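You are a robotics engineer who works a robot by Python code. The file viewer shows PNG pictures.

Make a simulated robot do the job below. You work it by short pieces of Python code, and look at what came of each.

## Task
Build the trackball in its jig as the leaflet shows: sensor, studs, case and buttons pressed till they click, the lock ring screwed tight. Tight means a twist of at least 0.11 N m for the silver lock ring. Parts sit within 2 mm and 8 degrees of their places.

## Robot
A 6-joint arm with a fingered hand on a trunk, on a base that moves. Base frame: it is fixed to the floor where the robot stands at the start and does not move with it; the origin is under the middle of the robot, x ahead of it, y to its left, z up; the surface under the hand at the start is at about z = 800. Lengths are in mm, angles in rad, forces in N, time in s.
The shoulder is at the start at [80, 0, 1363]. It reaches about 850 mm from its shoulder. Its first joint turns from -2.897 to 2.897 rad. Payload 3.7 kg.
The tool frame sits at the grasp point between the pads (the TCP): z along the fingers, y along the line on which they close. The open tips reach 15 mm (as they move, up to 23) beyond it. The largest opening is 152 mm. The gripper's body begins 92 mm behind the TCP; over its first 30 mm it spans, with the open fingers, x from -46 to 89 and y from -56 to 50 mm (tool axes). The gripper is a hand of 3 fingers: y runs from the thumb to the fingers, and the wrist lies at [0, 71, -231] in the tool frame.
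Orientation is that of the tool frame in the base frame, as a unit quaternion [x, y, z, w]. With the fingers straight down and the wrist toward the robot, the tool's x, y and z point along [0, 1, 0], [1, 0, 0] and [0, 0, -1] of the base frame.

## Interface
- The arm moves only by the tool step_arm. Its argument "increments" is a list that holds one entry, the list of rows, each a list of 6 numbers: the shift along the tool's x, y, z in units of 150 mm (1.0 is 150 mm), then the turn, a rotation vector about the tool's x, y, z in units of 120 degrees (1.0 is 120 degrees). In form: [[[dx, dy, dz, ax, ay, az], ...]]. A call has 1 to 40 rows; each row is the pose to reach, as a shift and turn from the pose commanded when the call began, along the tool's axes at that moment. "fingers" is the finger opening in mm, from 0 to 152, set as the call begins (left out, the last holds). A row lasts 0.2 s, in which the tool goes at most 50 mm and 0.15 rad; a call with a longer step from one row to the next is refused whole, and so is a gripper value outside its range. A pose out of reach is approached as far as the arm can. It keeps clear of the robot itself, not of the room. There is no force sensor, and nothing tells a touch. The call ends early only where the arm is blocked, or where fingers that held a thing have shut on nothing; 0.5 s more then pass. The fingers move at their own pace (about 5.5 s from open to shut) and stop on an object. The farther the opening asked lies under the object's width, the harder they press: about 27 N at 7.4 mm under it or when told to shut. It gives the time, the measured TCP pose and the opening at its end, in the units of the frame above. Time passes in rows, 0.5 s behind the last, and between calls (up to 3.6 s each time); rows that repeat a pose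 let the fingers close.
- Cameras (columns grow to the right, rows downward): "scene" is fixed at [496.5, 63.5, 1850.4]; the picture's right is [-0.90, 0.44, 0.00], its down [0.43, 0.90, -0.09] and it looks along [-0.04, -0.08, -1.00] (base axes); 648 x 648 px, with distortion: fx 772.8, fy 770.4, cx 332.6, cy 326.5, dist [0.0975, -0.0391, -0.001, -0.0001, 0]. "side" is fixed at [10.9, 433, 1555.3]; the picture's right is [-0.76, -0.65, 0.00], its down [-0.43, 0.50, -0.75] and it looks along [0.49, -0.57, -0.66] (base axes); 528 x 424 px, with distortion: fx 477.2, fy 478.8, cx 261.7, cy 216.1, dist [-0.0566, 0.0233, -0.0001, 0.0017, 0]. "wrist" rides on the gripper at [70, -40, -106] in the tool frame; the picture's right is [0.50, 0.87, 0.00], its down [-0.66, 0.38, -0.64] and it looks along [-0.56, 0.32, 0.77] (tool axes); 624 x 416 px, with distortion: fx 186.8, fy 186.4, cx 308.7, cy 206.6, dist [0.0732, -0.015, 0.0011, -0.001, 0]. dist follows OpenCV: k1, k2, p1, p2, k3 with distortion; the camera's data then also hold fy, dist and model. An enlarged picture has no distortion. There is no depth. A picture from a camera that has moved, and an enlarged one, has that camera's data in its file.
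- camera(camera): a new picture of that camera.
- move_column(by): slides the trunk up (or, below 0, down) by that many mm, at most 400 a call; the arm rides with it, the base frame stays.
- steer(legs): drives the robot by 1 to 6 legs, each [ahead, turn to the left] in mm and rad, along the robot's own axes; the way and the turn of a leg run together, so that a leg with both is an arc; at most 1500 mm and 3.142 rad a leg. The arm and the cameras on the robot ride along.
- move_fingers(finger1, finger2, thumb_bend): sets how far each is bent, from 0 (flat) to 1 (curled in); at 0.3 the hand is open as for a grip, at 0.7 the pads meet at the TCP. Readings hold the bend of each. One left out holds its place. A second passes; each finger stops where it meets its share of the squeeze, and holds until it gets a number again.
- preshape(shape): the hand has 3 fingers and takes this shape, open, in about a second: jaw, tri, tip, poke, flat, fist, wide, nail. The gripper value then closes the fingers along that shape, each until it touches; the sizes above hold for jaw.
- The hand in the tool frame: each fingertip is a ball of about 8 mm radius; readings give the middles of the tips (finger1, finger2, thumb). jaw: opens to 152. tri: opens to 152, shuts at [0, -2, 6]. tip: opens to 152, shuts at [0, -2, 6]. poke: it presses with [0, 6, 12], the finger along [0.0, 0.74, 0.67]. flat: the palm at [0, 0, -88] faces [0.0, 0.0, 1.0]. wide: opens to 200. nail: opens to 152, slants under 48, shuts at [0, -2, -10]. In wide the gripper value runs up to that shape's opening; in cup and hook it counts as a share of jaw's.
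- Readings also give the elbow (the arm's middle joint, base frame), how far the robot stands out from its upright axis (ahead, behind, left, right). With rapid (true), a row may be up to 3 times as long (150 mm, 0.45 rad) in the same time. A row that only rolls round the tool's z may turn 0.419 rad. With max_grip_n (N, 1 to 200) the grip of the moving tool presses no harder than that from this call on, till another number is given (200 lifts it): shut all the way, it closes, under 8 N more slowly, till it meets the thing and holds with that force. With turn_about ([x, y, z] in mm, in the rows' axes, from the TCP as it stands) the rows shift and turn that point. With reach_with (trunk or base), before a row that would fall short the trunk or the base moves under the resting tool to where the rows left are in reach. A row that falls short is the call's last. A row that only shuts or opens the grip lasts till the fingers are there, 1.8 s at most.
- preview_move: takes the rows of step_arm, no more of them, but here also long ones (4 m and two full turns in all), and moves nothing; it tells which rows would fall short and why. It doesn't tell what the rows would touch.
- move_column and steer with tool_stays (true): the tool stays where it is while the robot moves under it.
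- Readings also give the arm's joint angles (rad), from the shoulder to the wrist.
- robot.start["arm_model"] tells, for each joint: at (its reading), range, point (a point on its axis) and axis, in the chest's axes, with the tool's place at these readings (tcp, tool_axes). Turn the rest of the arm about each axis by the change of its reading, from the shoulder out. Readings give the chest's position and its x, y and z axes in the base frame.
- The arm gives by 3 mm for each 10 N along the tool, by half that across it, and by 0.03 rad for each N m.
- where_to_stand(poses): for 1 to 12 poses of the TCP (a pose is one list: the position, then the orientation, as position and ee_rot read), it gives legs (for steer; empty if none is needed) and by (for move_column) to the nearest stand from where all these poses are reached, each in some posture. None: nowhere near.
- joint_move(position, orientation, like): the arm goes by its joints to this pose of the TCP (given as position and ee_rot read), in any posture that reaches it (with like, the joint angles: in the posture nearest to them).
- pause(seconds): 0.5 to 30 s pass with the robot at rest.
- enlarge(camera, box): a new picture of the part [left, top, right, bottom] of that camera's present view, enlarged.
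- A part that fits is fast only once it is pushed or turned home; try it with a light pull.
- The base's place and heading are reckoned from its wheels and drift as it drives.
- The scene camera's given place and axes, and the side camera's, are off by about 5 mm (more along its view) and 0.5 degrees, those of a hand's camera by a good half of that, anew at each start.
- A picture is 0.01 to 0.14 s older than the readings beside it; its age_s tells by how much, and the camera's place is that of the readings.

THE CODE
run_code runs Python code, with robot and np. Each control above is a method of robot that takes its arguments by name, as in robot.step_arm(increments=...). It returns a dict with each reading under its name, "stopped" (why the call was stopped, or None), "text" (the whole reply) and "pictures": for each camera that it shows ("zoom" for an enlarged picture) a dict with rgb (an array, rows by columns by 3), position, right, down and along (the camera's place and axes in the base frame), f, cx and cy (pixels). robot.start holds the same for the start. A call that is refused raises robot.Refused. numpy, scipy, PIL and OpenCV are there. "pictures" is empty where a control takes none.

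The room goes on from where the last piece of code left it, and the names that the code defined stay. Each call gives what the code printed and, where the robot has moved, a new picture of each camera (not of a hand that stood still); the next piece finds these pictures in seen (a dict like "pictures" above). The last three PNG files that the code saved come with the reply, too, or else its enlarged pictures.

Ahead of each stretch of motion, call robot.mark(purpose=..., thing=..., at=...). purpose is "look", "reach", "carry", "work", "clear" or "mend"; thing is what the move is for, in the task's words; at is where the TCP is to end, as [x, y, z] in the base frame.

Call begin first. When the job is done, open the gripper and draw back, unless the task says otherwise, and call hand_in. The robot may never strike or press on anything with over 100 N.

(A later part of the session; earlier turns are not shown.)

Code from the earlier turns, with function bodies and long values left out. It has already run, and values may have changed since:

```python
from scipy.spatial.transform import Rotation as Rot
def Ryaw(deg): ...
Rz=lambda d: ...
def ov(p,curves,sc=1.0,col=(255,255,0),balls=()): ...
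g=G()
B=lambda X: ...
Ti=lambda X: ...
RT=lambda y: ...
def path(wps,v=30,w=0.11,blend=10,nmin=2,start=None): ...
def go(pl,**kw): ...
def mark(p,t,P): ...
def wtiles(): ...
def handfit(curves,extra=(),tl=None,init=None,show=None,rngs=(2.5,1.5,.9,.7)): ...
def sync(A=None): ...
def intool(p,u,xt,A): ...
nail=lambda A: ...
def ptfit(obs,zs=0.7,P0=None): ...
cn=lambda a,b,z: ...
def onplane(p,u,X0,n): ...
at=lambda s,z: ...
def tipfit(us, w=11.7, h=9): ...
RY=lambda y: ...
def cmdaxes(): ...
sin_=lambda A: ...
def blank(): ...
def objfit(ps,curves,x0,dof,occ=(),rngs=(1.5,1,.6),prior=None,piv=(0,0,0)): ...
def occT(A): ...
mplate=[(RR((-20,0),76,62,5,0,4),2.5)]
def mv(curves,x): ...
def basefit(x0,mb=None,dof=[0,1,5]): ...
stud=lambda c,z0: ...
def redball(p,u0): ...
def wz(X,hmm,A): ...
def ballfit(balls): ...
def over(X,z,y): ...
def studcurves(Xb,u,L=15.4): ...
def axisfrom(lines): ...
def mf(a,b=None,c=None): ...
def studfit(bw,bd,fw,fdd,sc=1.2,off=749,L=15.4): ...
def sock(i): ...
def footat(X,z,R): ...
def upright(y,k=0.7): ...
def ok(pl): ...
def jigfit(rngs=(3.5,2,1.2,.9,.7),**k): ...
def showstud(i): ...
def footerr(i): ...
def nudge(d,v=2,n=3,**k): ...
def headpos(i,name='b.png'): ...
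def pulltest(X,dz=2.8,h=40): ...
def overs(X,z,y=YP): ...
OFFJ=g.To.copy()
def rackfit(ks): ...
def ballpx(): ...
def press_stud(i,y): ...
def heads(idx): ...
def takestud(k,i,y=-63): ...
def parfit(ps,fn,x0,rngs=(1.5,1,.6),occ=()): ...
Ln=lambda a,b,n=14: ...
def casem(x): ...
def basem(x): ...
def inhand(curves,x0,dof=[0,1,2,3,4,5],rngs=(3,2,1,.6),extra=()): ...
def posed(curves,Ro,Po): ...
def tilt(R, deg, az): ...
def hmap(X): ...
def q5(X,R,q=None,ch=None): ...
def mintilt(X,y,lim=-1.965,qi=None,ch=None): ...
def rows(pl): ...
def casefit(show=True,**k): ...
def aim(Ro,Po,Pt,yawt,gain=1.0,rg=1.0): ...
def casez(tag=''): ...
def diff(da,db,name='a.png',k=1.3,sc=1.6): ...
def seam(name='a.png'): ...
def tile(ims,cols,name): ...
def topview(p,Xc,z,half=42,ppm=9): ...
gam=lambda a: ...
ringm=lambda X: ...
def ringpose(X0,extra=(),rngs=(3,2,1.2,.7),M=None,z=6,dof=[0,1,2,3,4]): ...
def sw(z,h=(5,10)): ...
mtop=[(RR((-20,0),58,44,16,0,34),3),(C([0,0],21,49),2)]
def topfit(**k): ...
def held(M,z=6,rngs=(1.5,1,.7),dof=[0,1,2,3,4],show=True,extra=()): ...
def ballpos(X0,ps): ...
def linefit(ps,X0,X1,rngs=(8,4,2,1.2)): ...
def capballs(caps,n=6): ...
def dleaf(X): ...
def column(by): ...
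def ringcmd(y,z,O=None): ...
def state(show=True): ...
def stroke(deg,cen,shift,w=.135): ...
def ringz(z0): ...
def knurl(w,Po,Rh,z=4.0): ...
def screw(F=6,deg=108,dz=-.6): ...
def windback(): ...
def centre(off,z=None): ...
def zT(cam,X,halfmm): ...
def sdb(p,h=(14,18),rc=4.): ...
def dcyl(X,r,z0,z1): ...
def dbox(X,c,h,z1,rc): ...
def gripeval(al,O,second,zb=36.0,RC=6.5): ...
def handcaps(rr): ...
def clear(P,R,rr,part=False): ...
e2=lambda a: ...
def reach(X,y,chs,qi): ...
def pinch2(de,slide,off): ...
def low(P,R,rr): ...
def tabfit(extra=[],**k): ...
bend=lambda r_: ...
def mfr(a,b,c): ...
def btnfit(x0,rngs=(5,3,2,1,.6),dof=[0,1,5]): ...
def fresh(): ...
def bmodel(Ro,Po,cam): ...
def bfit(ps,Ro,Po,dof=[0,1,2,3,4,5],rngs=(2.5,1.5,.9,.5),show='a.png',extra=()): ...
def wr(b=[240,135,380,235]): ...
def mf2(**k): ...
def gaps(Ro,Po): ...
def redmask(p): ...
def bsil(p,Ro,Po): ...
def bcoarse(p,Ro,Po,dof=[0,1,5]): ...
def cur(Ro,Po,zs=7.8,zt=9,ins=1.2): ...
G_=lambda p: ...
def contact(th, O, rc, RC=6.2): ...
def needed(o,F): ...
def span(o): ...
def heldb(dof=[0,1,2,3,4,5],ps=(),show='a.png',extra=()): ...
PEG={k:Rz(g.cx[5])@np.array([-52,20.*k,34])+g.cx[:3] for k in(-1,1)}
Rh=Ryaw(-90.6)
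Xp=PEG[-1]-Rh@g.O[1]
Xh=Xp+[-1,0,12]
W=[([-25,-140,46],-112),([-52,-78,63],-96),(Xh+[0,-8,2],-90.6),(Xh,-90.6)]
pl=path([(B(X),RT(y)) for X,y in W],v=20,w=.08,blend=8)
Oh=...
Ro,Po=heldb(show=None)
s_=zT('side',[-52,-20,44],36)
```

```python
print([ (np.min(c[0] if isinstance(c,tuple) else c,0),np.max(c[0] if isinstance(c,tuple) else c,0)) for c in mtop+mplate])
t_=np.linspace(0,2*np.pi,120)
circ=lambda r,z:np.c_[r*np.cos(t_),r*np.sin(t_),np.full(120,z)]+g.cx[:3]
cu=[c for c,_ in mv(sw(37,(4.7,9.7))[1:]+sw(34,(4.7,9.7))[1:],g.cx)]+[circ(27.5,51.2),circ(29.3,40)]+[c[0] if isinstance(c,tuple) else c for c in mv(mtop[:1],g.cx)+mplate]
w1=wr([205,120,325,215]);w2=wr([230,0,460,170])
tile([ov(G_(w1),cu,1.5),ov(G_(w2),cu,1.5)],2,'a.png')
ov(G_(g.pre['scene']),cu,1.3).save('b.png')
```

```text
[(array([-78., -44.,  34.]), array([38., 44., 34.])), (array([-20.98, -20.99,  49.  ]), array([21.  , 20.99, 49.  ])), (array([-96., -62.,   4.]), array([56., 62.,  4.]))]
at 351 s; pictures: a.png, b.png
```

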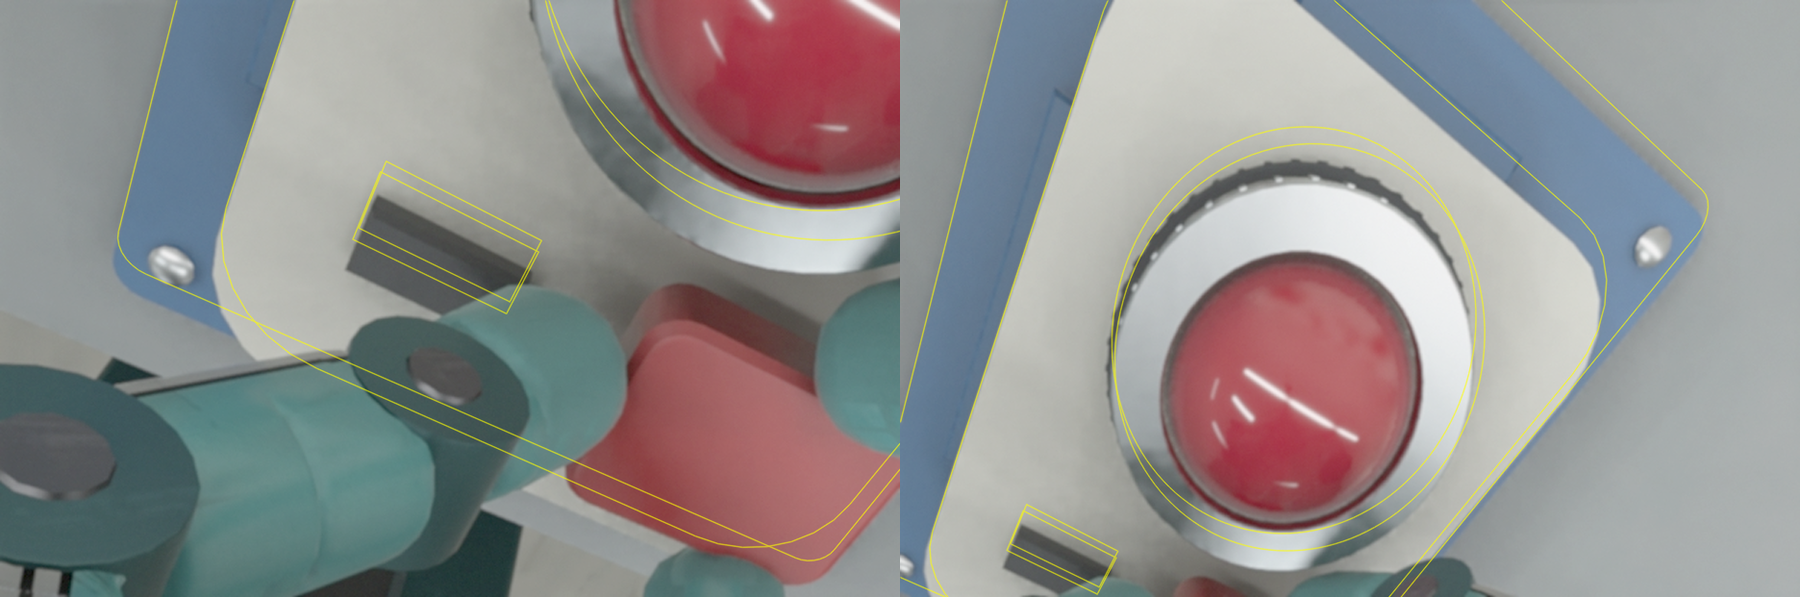

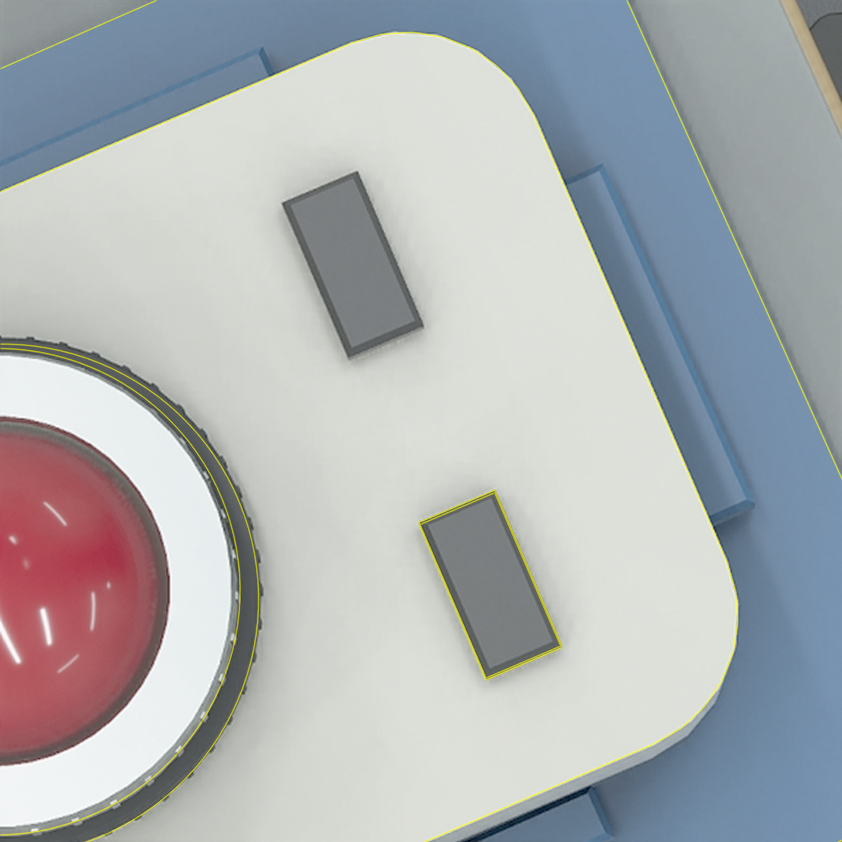

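```python
A=topfit(init=g.A[1]+[4.5,0,0]);A=topfit(init=g.A[1])
g.O=Oh
Ro,Po=heldb(show=None);Oh=g.O
Rs,Ps=bfit([s_],Ro,Po,dof=[0,1,5],show='b.png',rngs=(2,1.2,.8,.5))
g.O=Oh
w1=wr([205,120,325,215]);w2=wr([230,0,460,170])
tile([ov(G_(w1),cu,1.5),ov(G_(w2),cu,1.5)],2,'a.png')
```

```text
hand [-48.15 -16.08  61.  ] yaw -90.41 zaxis(deg) [-0.06  0.23] | -cmd [4.37 0.22 0.04] -read [1.46 0.12 1.49] [0.11 0.17 0.04] n 157 med 0.08
hand [-48.16 -16.07  60.99] yaw -90.42 zaxis(deg) [-0.05  0.22] | -cmd [4.36 0.24 0.03] -read [1.46 0.13 1.48] [0.1  0.17 0.03] n 158 med 0.07
button [-48.9  -19.49  45.97] yaw 89.48 up [-0.92 -1.44] [71] 0.03 in hand [-0.71  3.49 15.01]
tips in button [[-7.0, -20.3, 9.9], [-8.1, 19.7, 10.1], [23.5, -0.9, 9.9]] gap [6.3 5.7 5.5]
button [-49.27 -17.69  45.97] yaw 89.04 up [-0.93 -1.43] [95] 0.09 in hand [-1.08  1.69 15.02]
at 351 s; pictures: b.png, a.png
```

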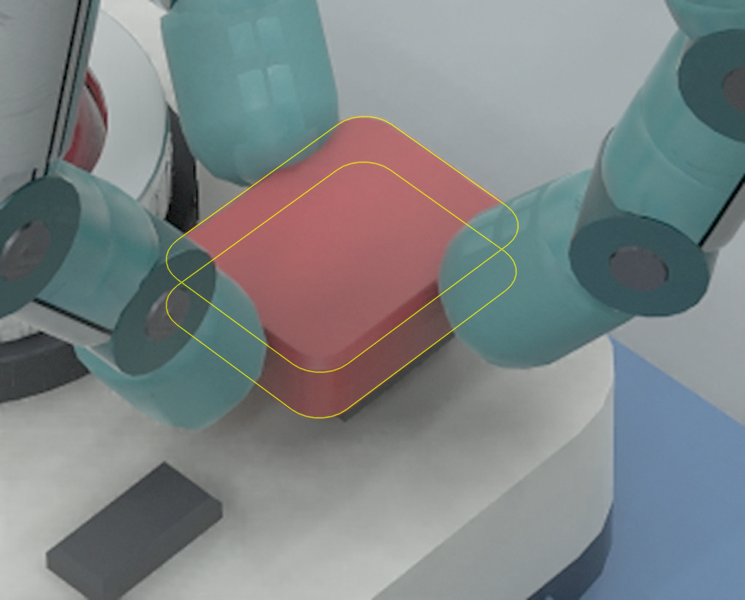

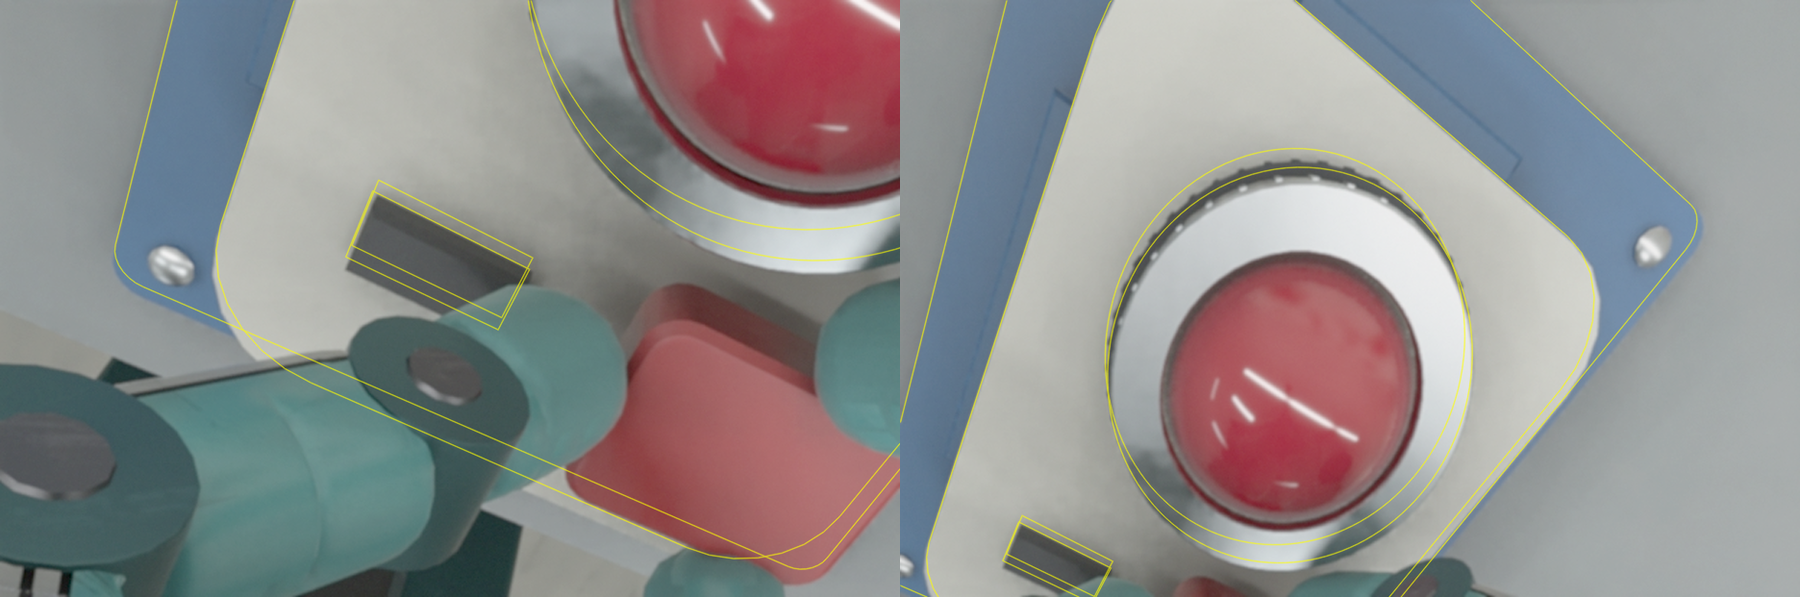

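```python
import io,contextlib,re
def topfit2(extra=[],P0=None,span=(-2.5,0,2.5)):
    tl=wtiles();cv=mv(mtop[:1],g.cx)+mplate+extra;P0=Ti(g.P) if P0 is None else np.array(P0);res=[]
    for dx in span:
      for dy in (-1.2,1.2):
        for dz in span:
            f=io.StringIO()
            with contextlib.redirect_stdout(f):A=handfit(cv,tl=tl,init=P0+[dx,dy,dz],rngs=(2.5,1.5,.9,.6))
            s=f.getvalue().strip();res.append((int(re.search(r' n (\d+)',s).group(1)),s,A))
    res.sort(key=lambda x:-x[0])
    print([r[0] for r in res]);return handfit(cv,tl=tl,init=res[0][2][1],rngs=(1.2,.9,.7,.6))
A=topfit2(P0=g.A[1]+[0,0,-1.5],span=(-1.5,0,1.5))
g.O=Oh
Ro,Po=heldb(show=None);Oh=g.O
Rs,Ps=bfit([s_],Ro,Po,dof=[0,1,5],show='b.png',rngs=(2,1.2,.8,.5))
g.O=Oh
w1=wr([205,120,325,215]);w2=wr([230,0,460,170])
tile([ov(G_(w1),cu,1.5),ov(G_(w2),cu,1.5)],2,'a.png')
```

```text
[193, 193, 193, 193, 193, 193, 193, 193, 193, 193, 193, 193, 161, 161, 158, 158, 158, 158]
hand [-47.8  -15.74  58.56] yaw -90.43 zaxis(deg) [0.07 0.41] | -cmd [ 4.71  0.57 -2.4 ] -read [ 1.81  0.46 -0.96] [0.29 0.05 0.02] n 193 med 0.07
button [-48.5  -19.1   43.54] yaw 89.52 up [-1.08 -1.63] [71] 0.02 in hand [-0.68  3.48 14.99]
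tips in button [[-7.0, -20.3, 9.9], [-8.1, 19.7, 10.1], [23.5, -0.9, 9.9]] gap [6.3 5.7 5.5]
button [-47.74 -19.36  43.54] yaw 88.75 up [-1.1  -1.62] [93] 0.11 in hand [ 0.07  3.72 14.99]
at 351 s; pictures: b.png, a.png
```

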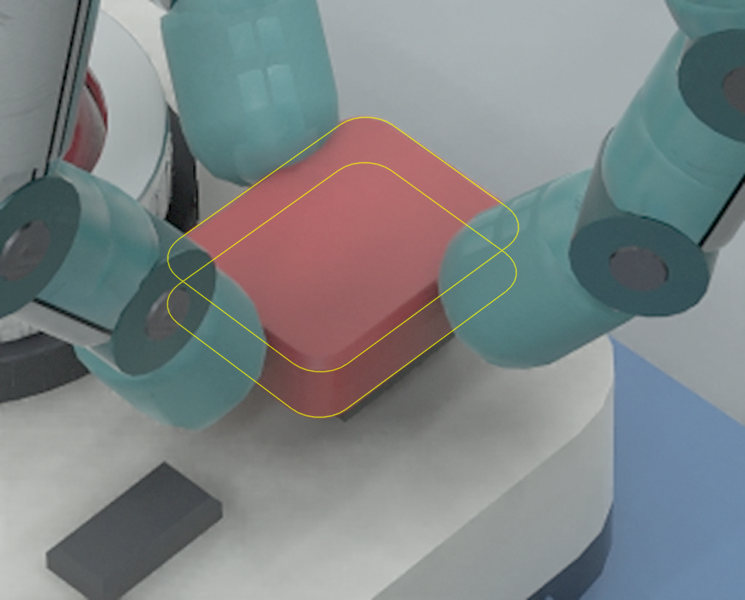

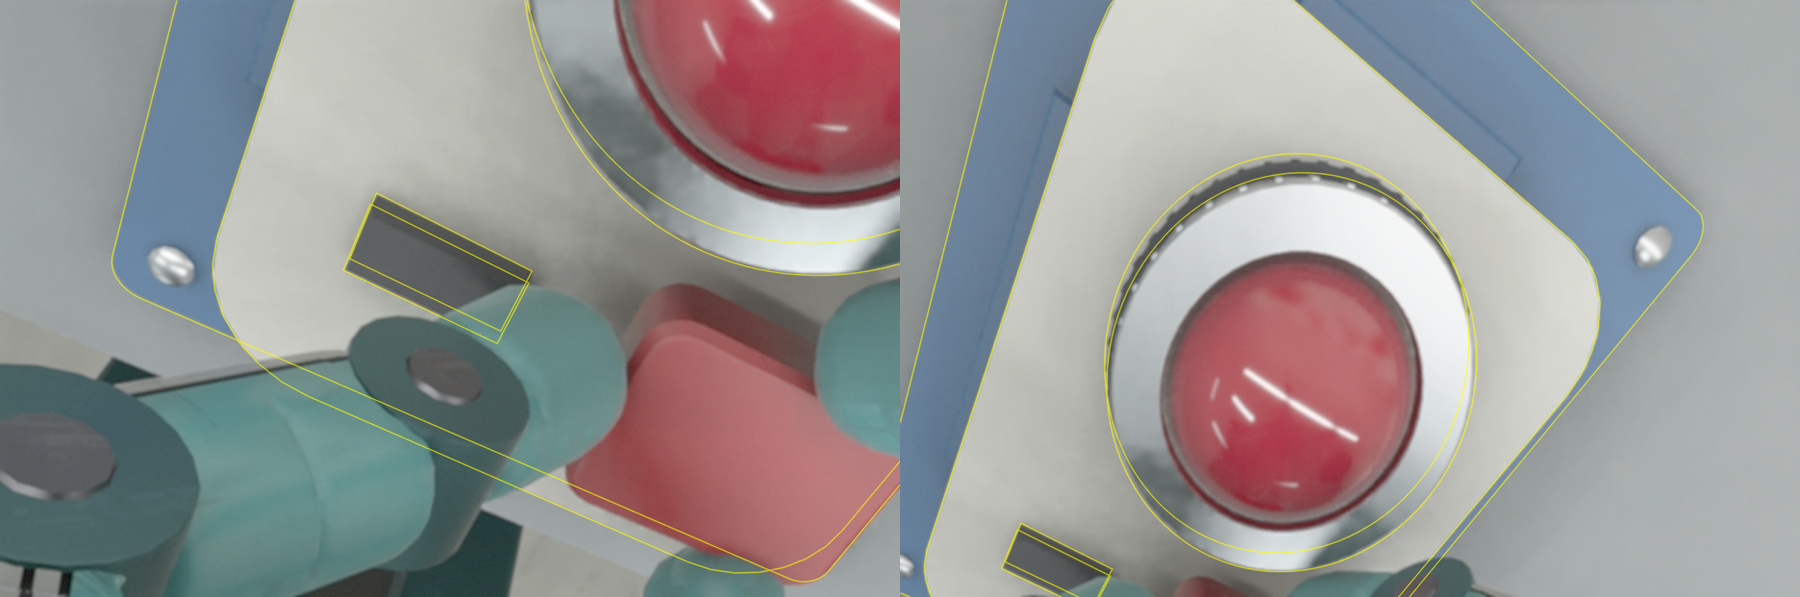

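```python
sync()
Pn,Rn=aim(Ro,Po+[.2,-.05,0],[PEG[-1][0],PEG[-1][1],39.7],89.3,gain=.92,rg=.6)
go(ok(path([(Pn,Rn)],v=2.5,nmin=3)))
A=topfit2(span=(-1.2,1.2))
Ro,Po=heldb(show=None);Oh=g.O
s_=zT('side',[-52,-20,42],36)
Rs,Ps=bfit([s_],Ro,Po,dof=[0,1,5],show='b.png',rngs=(1.5,1.2,.8,.5))
g.O=Oh;print(Po-PEG[-1],Ps-PEG[-1])
```

```text
t 352.4 stopped None | T pos [-49.17 -16.39  52.91] yaw -90.65 | meas-cmd [ 2.11 -0.42 -1.74] [-0.07 -0.2   0.08] 
   w 30.5 [0.63, 0.62, 0.63] [[19.4, 10.7, 4.9], [-20.6, 11.8, 5.4], [0.1, -19.8, 4.6]] q [0.527, -0.164, 0.0, 1.702, 0.614, -1.847, 1.168] chest [167.3, 0.1, 1476.2]
[178, 177, 177, 177, 177, 177, 139, 139]
hand [-52.74 -16.46  55.2 ] yaw -90.43 zaxis(deg) [-0.51 -0.7 ] | -cmd [-1.44 -0.41  0.55] -read [-3.56 -0.07  2.29] [0.34 0.07 0.01] n 177 med 0.09
button [-53.5  -20.07  40.33] yaw 89.46 up [-0.65 -0.64] [71] 0.03 in hand [-0.6   3.44 14.91]
tips in button [[-7.0, -20.2, 9.8], [-8.2, 19.8, 10.1], [23.5, -0.9, 9.7]] gap [6.2 5.8 5.5]
button [-53.   -20.34  40.33] yaw 88.89 up [-0.66 -0.63] [93] 0.08 in hand [-0.11  3.7  14.91]
[-1.21 -0.31  6.33] [-0.72 -0.57  6.33]
at 352 s; pictures: scene, wrist, side, b.png
```

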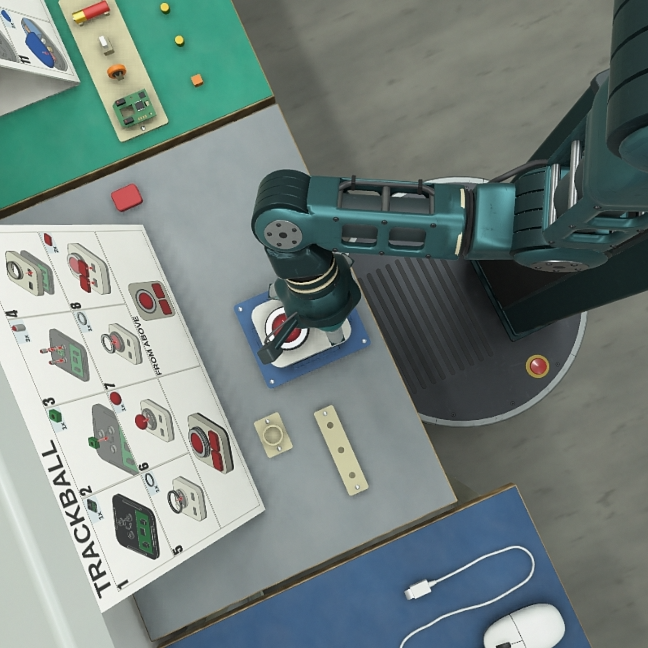

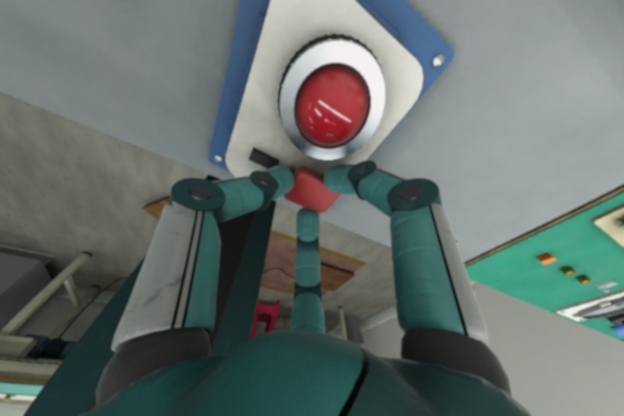

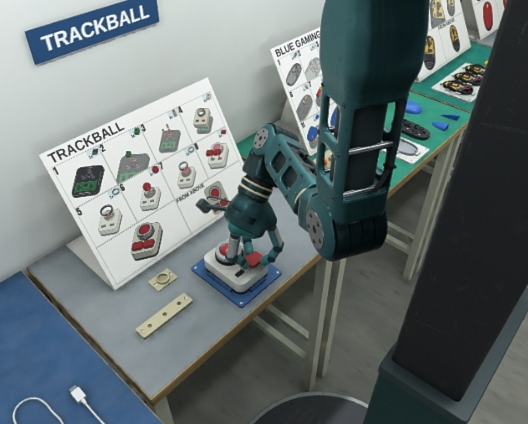

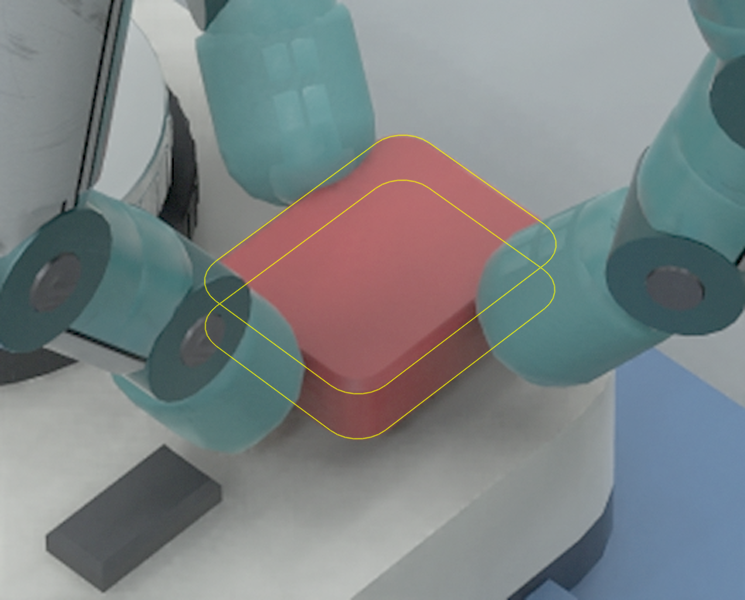

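```python
P0=g.P.copy()
go(ok(path([(P0+g.TR@np.array([.75,.35,-1.3]),g.R),(P0+g.TR@np.array([.75,.35,-5.2]),g.R)],v=1.6,nmin=4,blend=.5)))
A=topfit2(P0=Ti(g.P)+[-1,0,.5],span=(-1.2,1.2))
Ro,Po=heldb(show='a.png');Oh=g.O
s_=zT('side',[-52,-20,42],36)
Rs,Ps=bfit([s_],Ro,Po,dof=[0,1,5],show='b.png',rngs=(1.5,1.2,.8,.5))
g.O=Oh;print(Po-PEG[-1],Ps-PEG[-1])
```

```text
t 353.5 stopped None | T pos [-49.31 -15.39  49.11] yaw -90.65 | meas-cmd [ 1.25  0.26 -0.34] [-0.07 -0.2   0.08] 
   w 30.5 [0.63, 0.62, 0.63] [[19.4, 10.7, 4.9], [-20.6, 11.8, 5.4], [0.1, -19.8, 4.6]] q [0.524, -0.157, 0.0, 1.676, 0.613, -1.827, 1.159] chest [167.2, 0.1, 1476.3]
[189, 189, 189, 189, 189, 189, 189, 189]
hand [-51.59 -16.03  49.64] yaw -90.4 zaxis(deg) [-0.53 -0.72] | -cmd [-1.05 -0.34  0.19] -read [-2.28 -0.64  0.53] [0.32 0.09 0.05] n 189 med 0.08
button [-52.27 -19.65  35.1 ] yaw 89.4 up [-0.69 -0.74] [71] 0.04 in hand [-0.51  3.44 14.59]
tips in button [[-6.9, -20.1, 9.4], [-8.2, 19.9, 9.8], [23.5, -0.7, 9.4]] gap [6.1 5.9 5.5]
button [-52.01 -20.1   35.1 ] yaw 88.43 up [-0.71 -0.73] [92] 0.11 in hand [-0.25  3.88 14.59]
[0.02 0.11 1.1 ] [ 0.28 -0.33  1.1 ]
at 354 s; pictures: scene, wrist, side, a.png, b.png
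```

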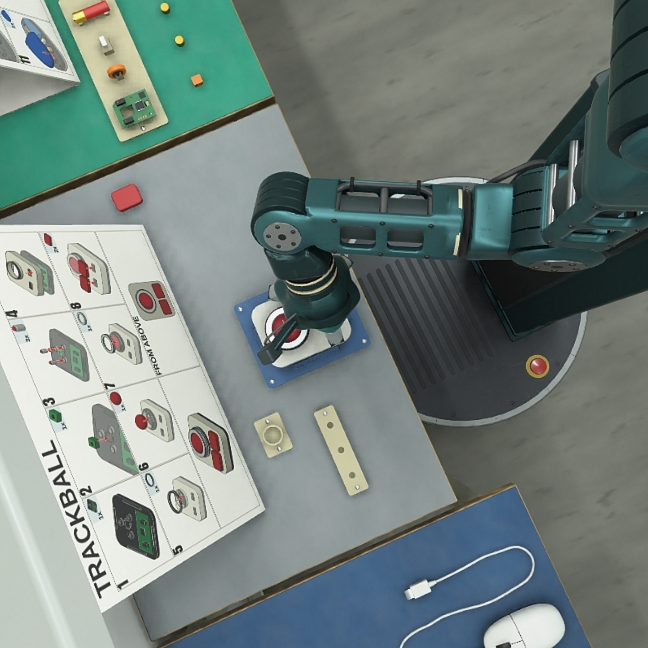

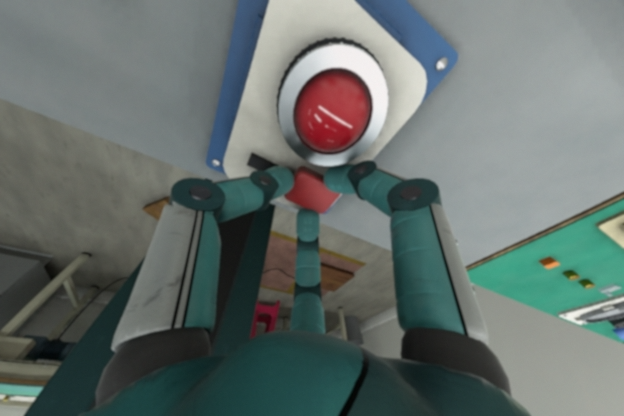

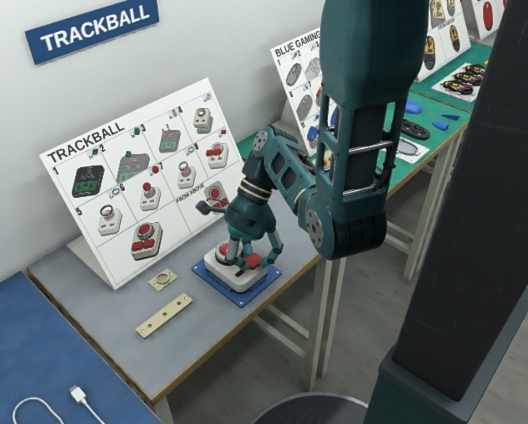

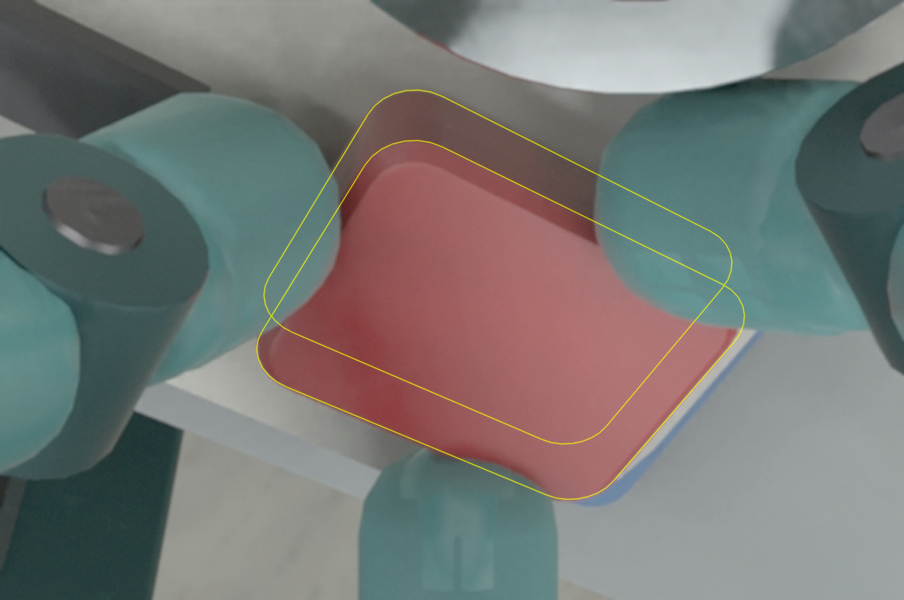

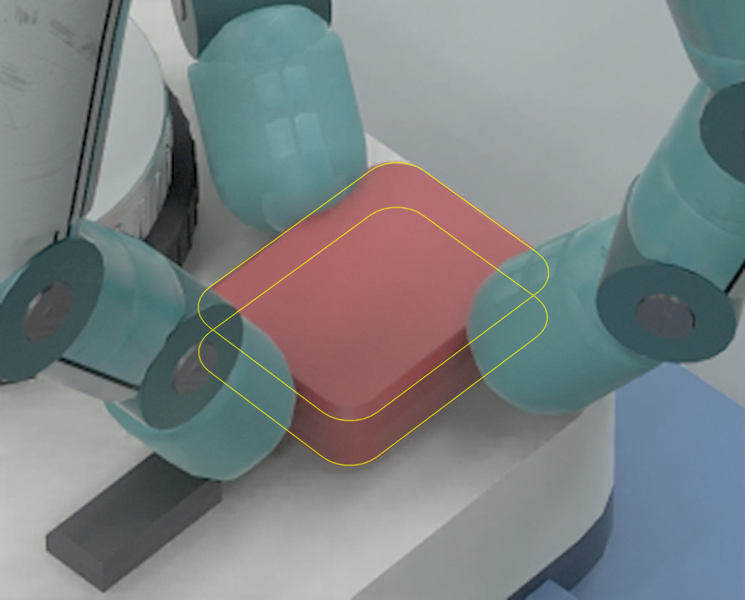

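```python
sync()
Xc=np.array([PEG[-1][0],PEG[-1][1],63.5])
mark('reach','red button',B(Xc))
pl=[(g.P,g.R)]+path([(g.P+g.TR@np.array([0,0,11]),g.R),(B(Xc),RT(-90.6))],v=5,nmin=4,blend=1.5)
go(ok(pl),fingers=38)
A=topfit2(span=(-1.2,1.2))
def seat(k,Ro=None,Po=None,dof=[0,1,2,3,4,5],cams=('side',),wbox=None):
    Ro=Rz(89.3) if Ro is None else Ro;Po=PEG[k]+[0,0,.7] if Po is None else Po
    ps=[zT(c,PEG[k]+[0,0,5],30) for c in cams]
    if wbox is not False:ps=[wr(wbox or [255,135,360,225])]+ps
    Ro,Po=bfit(ps,Ro,Po,dof=dof,rngs=(1.8,1.2,.8,.5));print('off',Po-PEG[k]);g.ps=ps;return Ro,Po
Ro,Po=seat(-1);g.s0=zT('side',PEG[-1]+[0,0,5],30)
```

```text
t 355.7 stopped None | T pos [-49.99 -20.22  61.4 ] yaw -90.65 | meas-cmd [ 2.28 -0.54 -2.1 ] [-0.   -0.11 -0.05] 
   w 37.5 [0.6, 0.6, 0.6] [[23.4, 13.0, 5.9], [-23.3, 13.3, 5.7], [0.3, -26.7, 5.2]] q [0.557, -0.161, 0.0, 1.721, 0.63, -1.881, 1.157] chest [167.4, -0.0, 1476.2]
[196, 196, 196, 196, 196, 196, 159, 136]
hand [-52.66 -19.81  62.19] yaw -90.44 zaxis(deg) [-0.04  0.22] | -cmd [-0.37 -0.05 -1.31] -read [-2.67  0.41  0.79] [0.22 0.16 0.01] n 196 med 0.08
button [-52.15 -20.11  35.64] yaw 89.05 up [-0.38 -0.39] [118, 127] 0.07 in hand [ 0.54  0.4  26.55]
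off [ 0.14 -0.35  1.64]
at 356 s; pictures: scene, wrist, side, a.png
```

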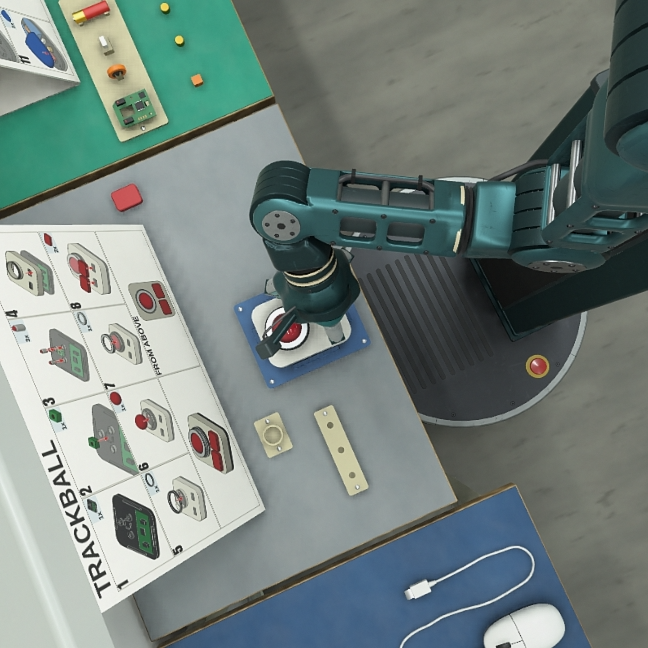

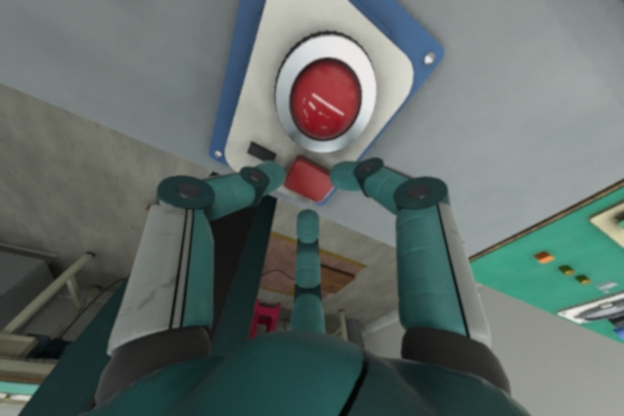

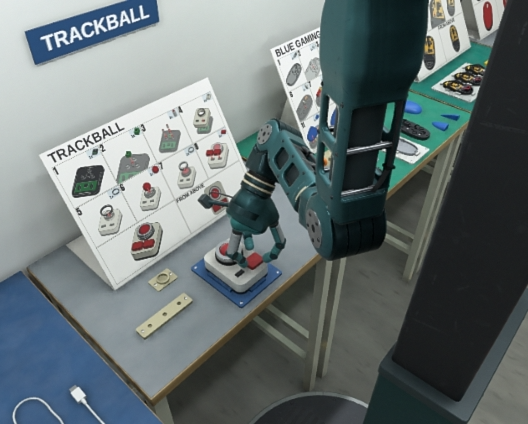

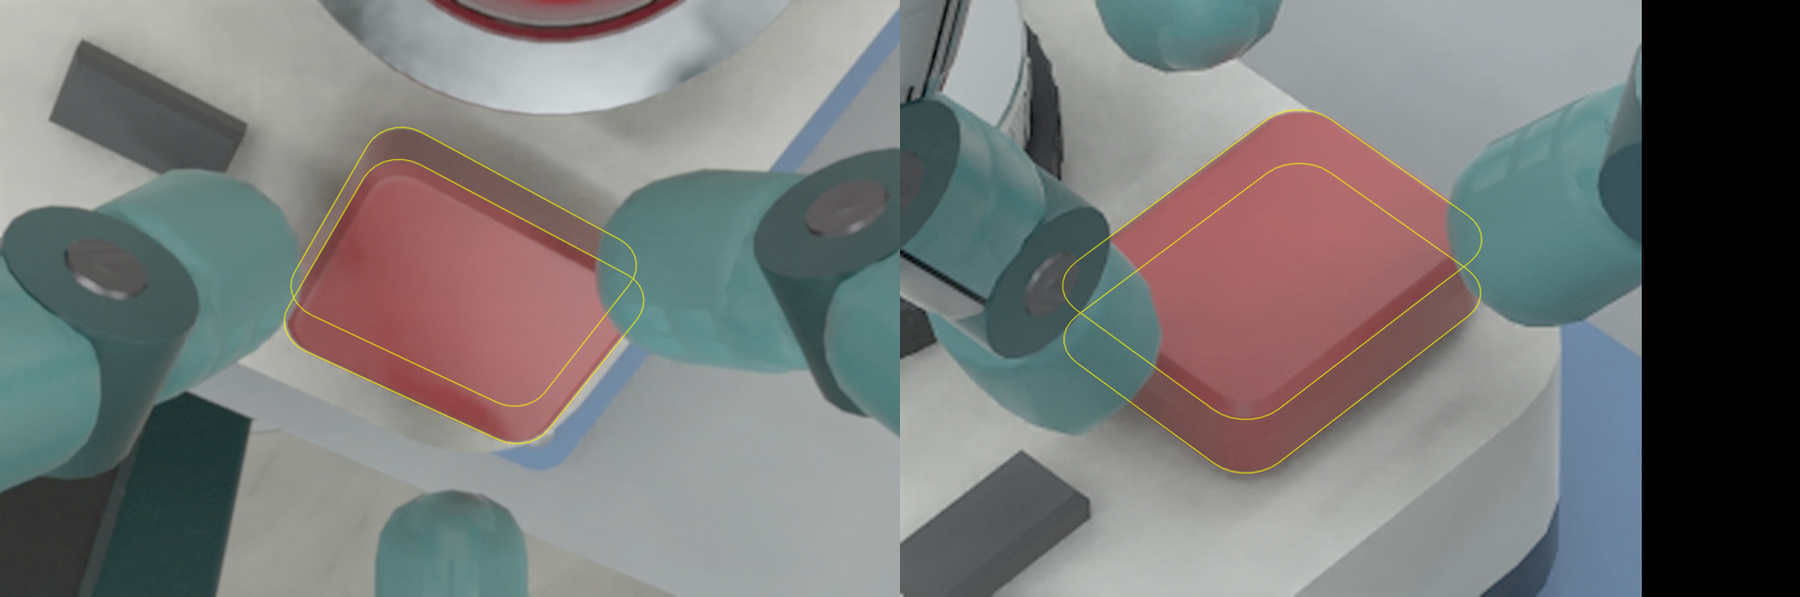

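```python
Xd=np.array([PEG[-1][0],PEG[-1][1],50.3])
mark('work','red button',B(Xd))
pl=[(g.P,g.R)]*6+path([(B(Xd),g.R)],v=3,nmin=5);pl+=[pl[-1]]
go(ok(pl),fingers=0,max_grip_n=12)
A=topfit2(P0=[Xd[0],Xd[1],57.5],span=(-1.2,1.2))
g.s1=zT('side',PEG[-1]+[0,0,5],30)
Ro,Po=bfit([g.s1],Ro,Po-[0,0,1],dof=[2],rngs=(1.8,1.2,.8,.5),show=None)
tile([ov(G_(p),cur(Ro,Po)[:2],1.5) for p in (g.s0,g.s1)],2,'a.png')
```

```text
t 359.7 stopped None | T pos [-51.29 -20.37  57.1 ] yaw -90.65 | meas-cmd [ 0.98 -0.64  6.8 ] [-0.   -0.11 -0.05] 
   w 0.2 [0.7, 0.7, 0.7] [[5.4, 4.0, 6.2], [-5.6, 3.7, 6.1], [0.4, -5.6, 6.5]] q [0.557, -0.154, 0.0, 1.696, 0.627, -1.868, 1.147] chest [166.2, -0.8, 1474.9]
[182, 182, 182, 182, 182, 182, 182, 182]
hand [-53.57 -20.12  57.67] yaw -90.42 zaxis(deg) [0.14 0.24] | -cmd [-1.28 -0.36  7.37] -read [-2.28  0.25  0.57] [ 0.24 -0.02  0.03] n 182 med 0.09
button [-52.15 -20.11  34.44] yaw 89.05 up [-0.38 -0.39] [107] 0.21 in hand [ 1.36  0.08 23.24]
at 360 s; pictures: scene, wrist, side, a.png
```

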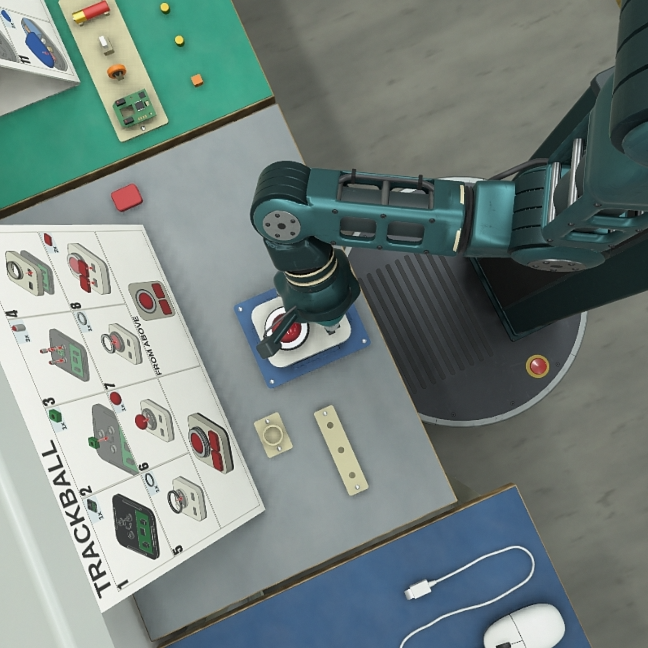

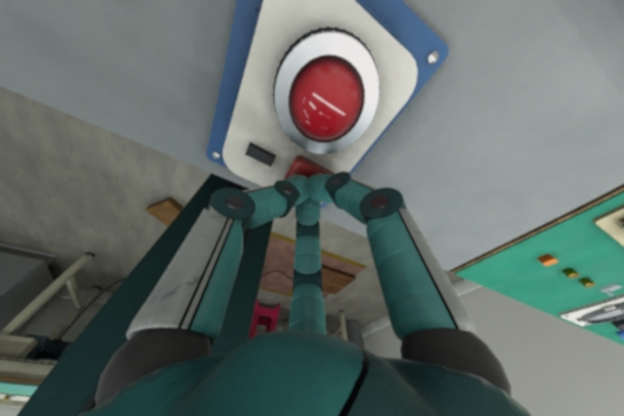

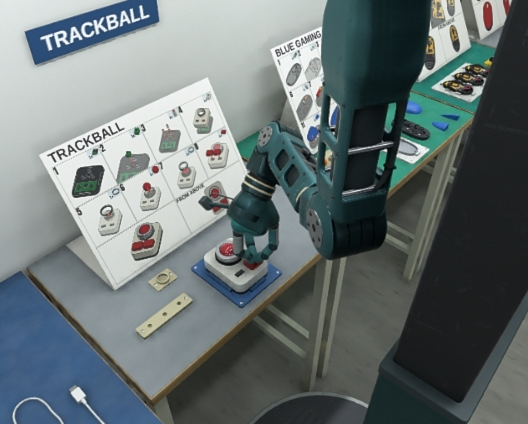

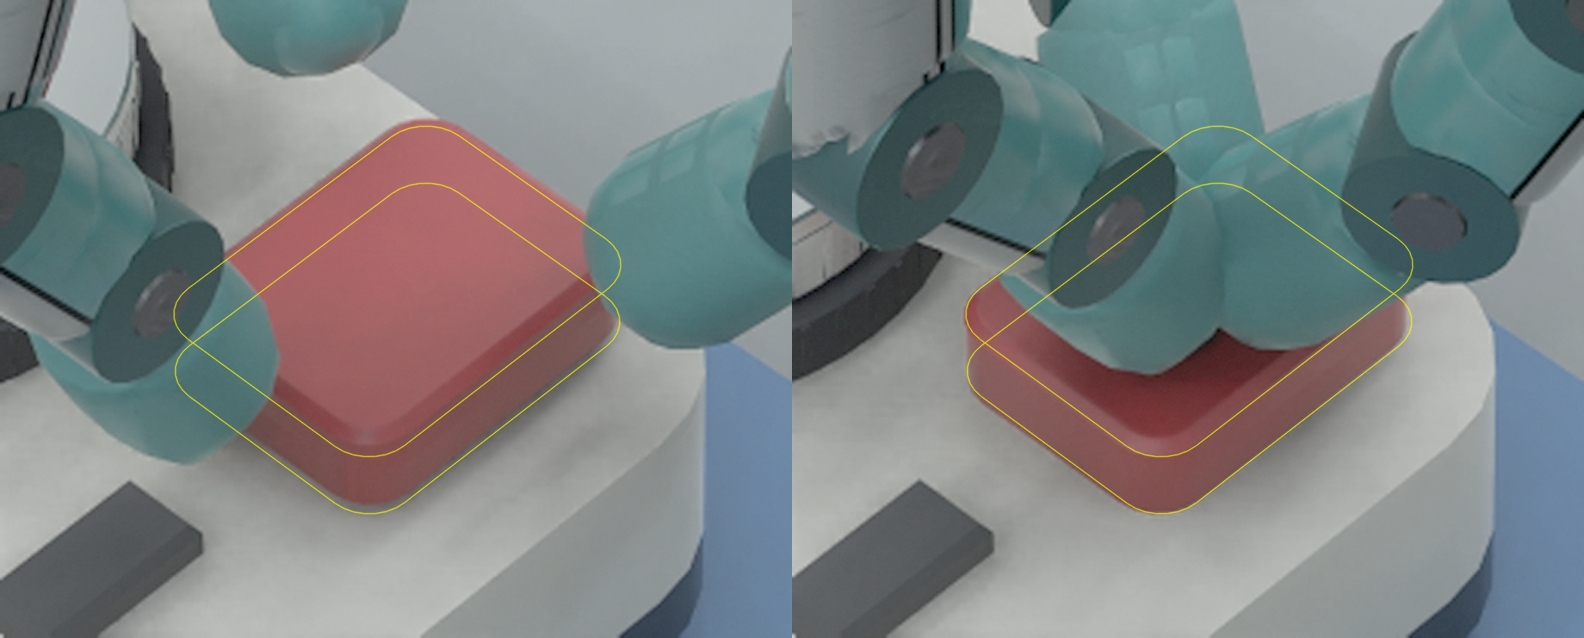

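```python
Ro,Po=seat(-1,Ro,Po,dof=[0,1,2,5])
Xc=np.array([PEG[-1][0]+.6,PEG[-1][1]+3,63])
mark('reach','red button',B(Xc-[0,0,13.5]))
pl=path([(B([Xd[0],Xd[1],61]),g.R),(B(Xc),g.R)],v=6,nmin=3,blend=1)
go(ok(pl))
A=topfit2(span=(-1.2,1.2))
Ro,Po=seat(-1,Ro,Po,dof=[0,1,2,5])
g.s2=zT('side',PEG[-1]+[0,0,5],30)
tile([ov(G_(p),cur(Ro,Po)[:2],1.2) for p in (g.s0,g.s1,g.s2)],3,'b.png')
```

```text
button [-52.02 -19.71  34.49] yaw 89.2 up [-0.38 -0.4 ] [79, 107] 0.05 in hand [ 1.48 -0.32 23.18]
off [0.26 0.05 0.49]
t 361.0 stopped None | T pos [-49.59 -17.6   62.  ] yaw -90.65 | meas-cmd [ 2.07 -0.92 -1.  ] [-0.11  0.   -0.05] 
   w 0.2 [0.7, 0.7, 0.7] [[5.4, 4.0, 6.2], [-6.0, 2.8, 7.0], [0.4, -5.6, 6.5]] q [0.543, -0.161, 0.0, 1.726, 0.634, -1.876, 1.173] chest [168.7, -1.3, 1474.3]
[192, 192, 192, 192, 192, 192, 192, 142]
hand [-51.27 -16.68  63.14] yaw -90.45 zaxis(deg) [0.1 0.2] | -cmd [0.41 0.08 0.14] -read [-1.69  0.92  1.14] [ 0.31 -0.1   0.  ] n 192 med 0.08
button [-51.88 -19.68  34.68] yaw 89.48 up [-0.37 -0.4 ] [77, 119] 0.08 in hand [-0.63  3.1  28.44]
off [0.41 0.08 0.68]
at 361 s; pictures: scene, wrist, side, a.png, b.png
```

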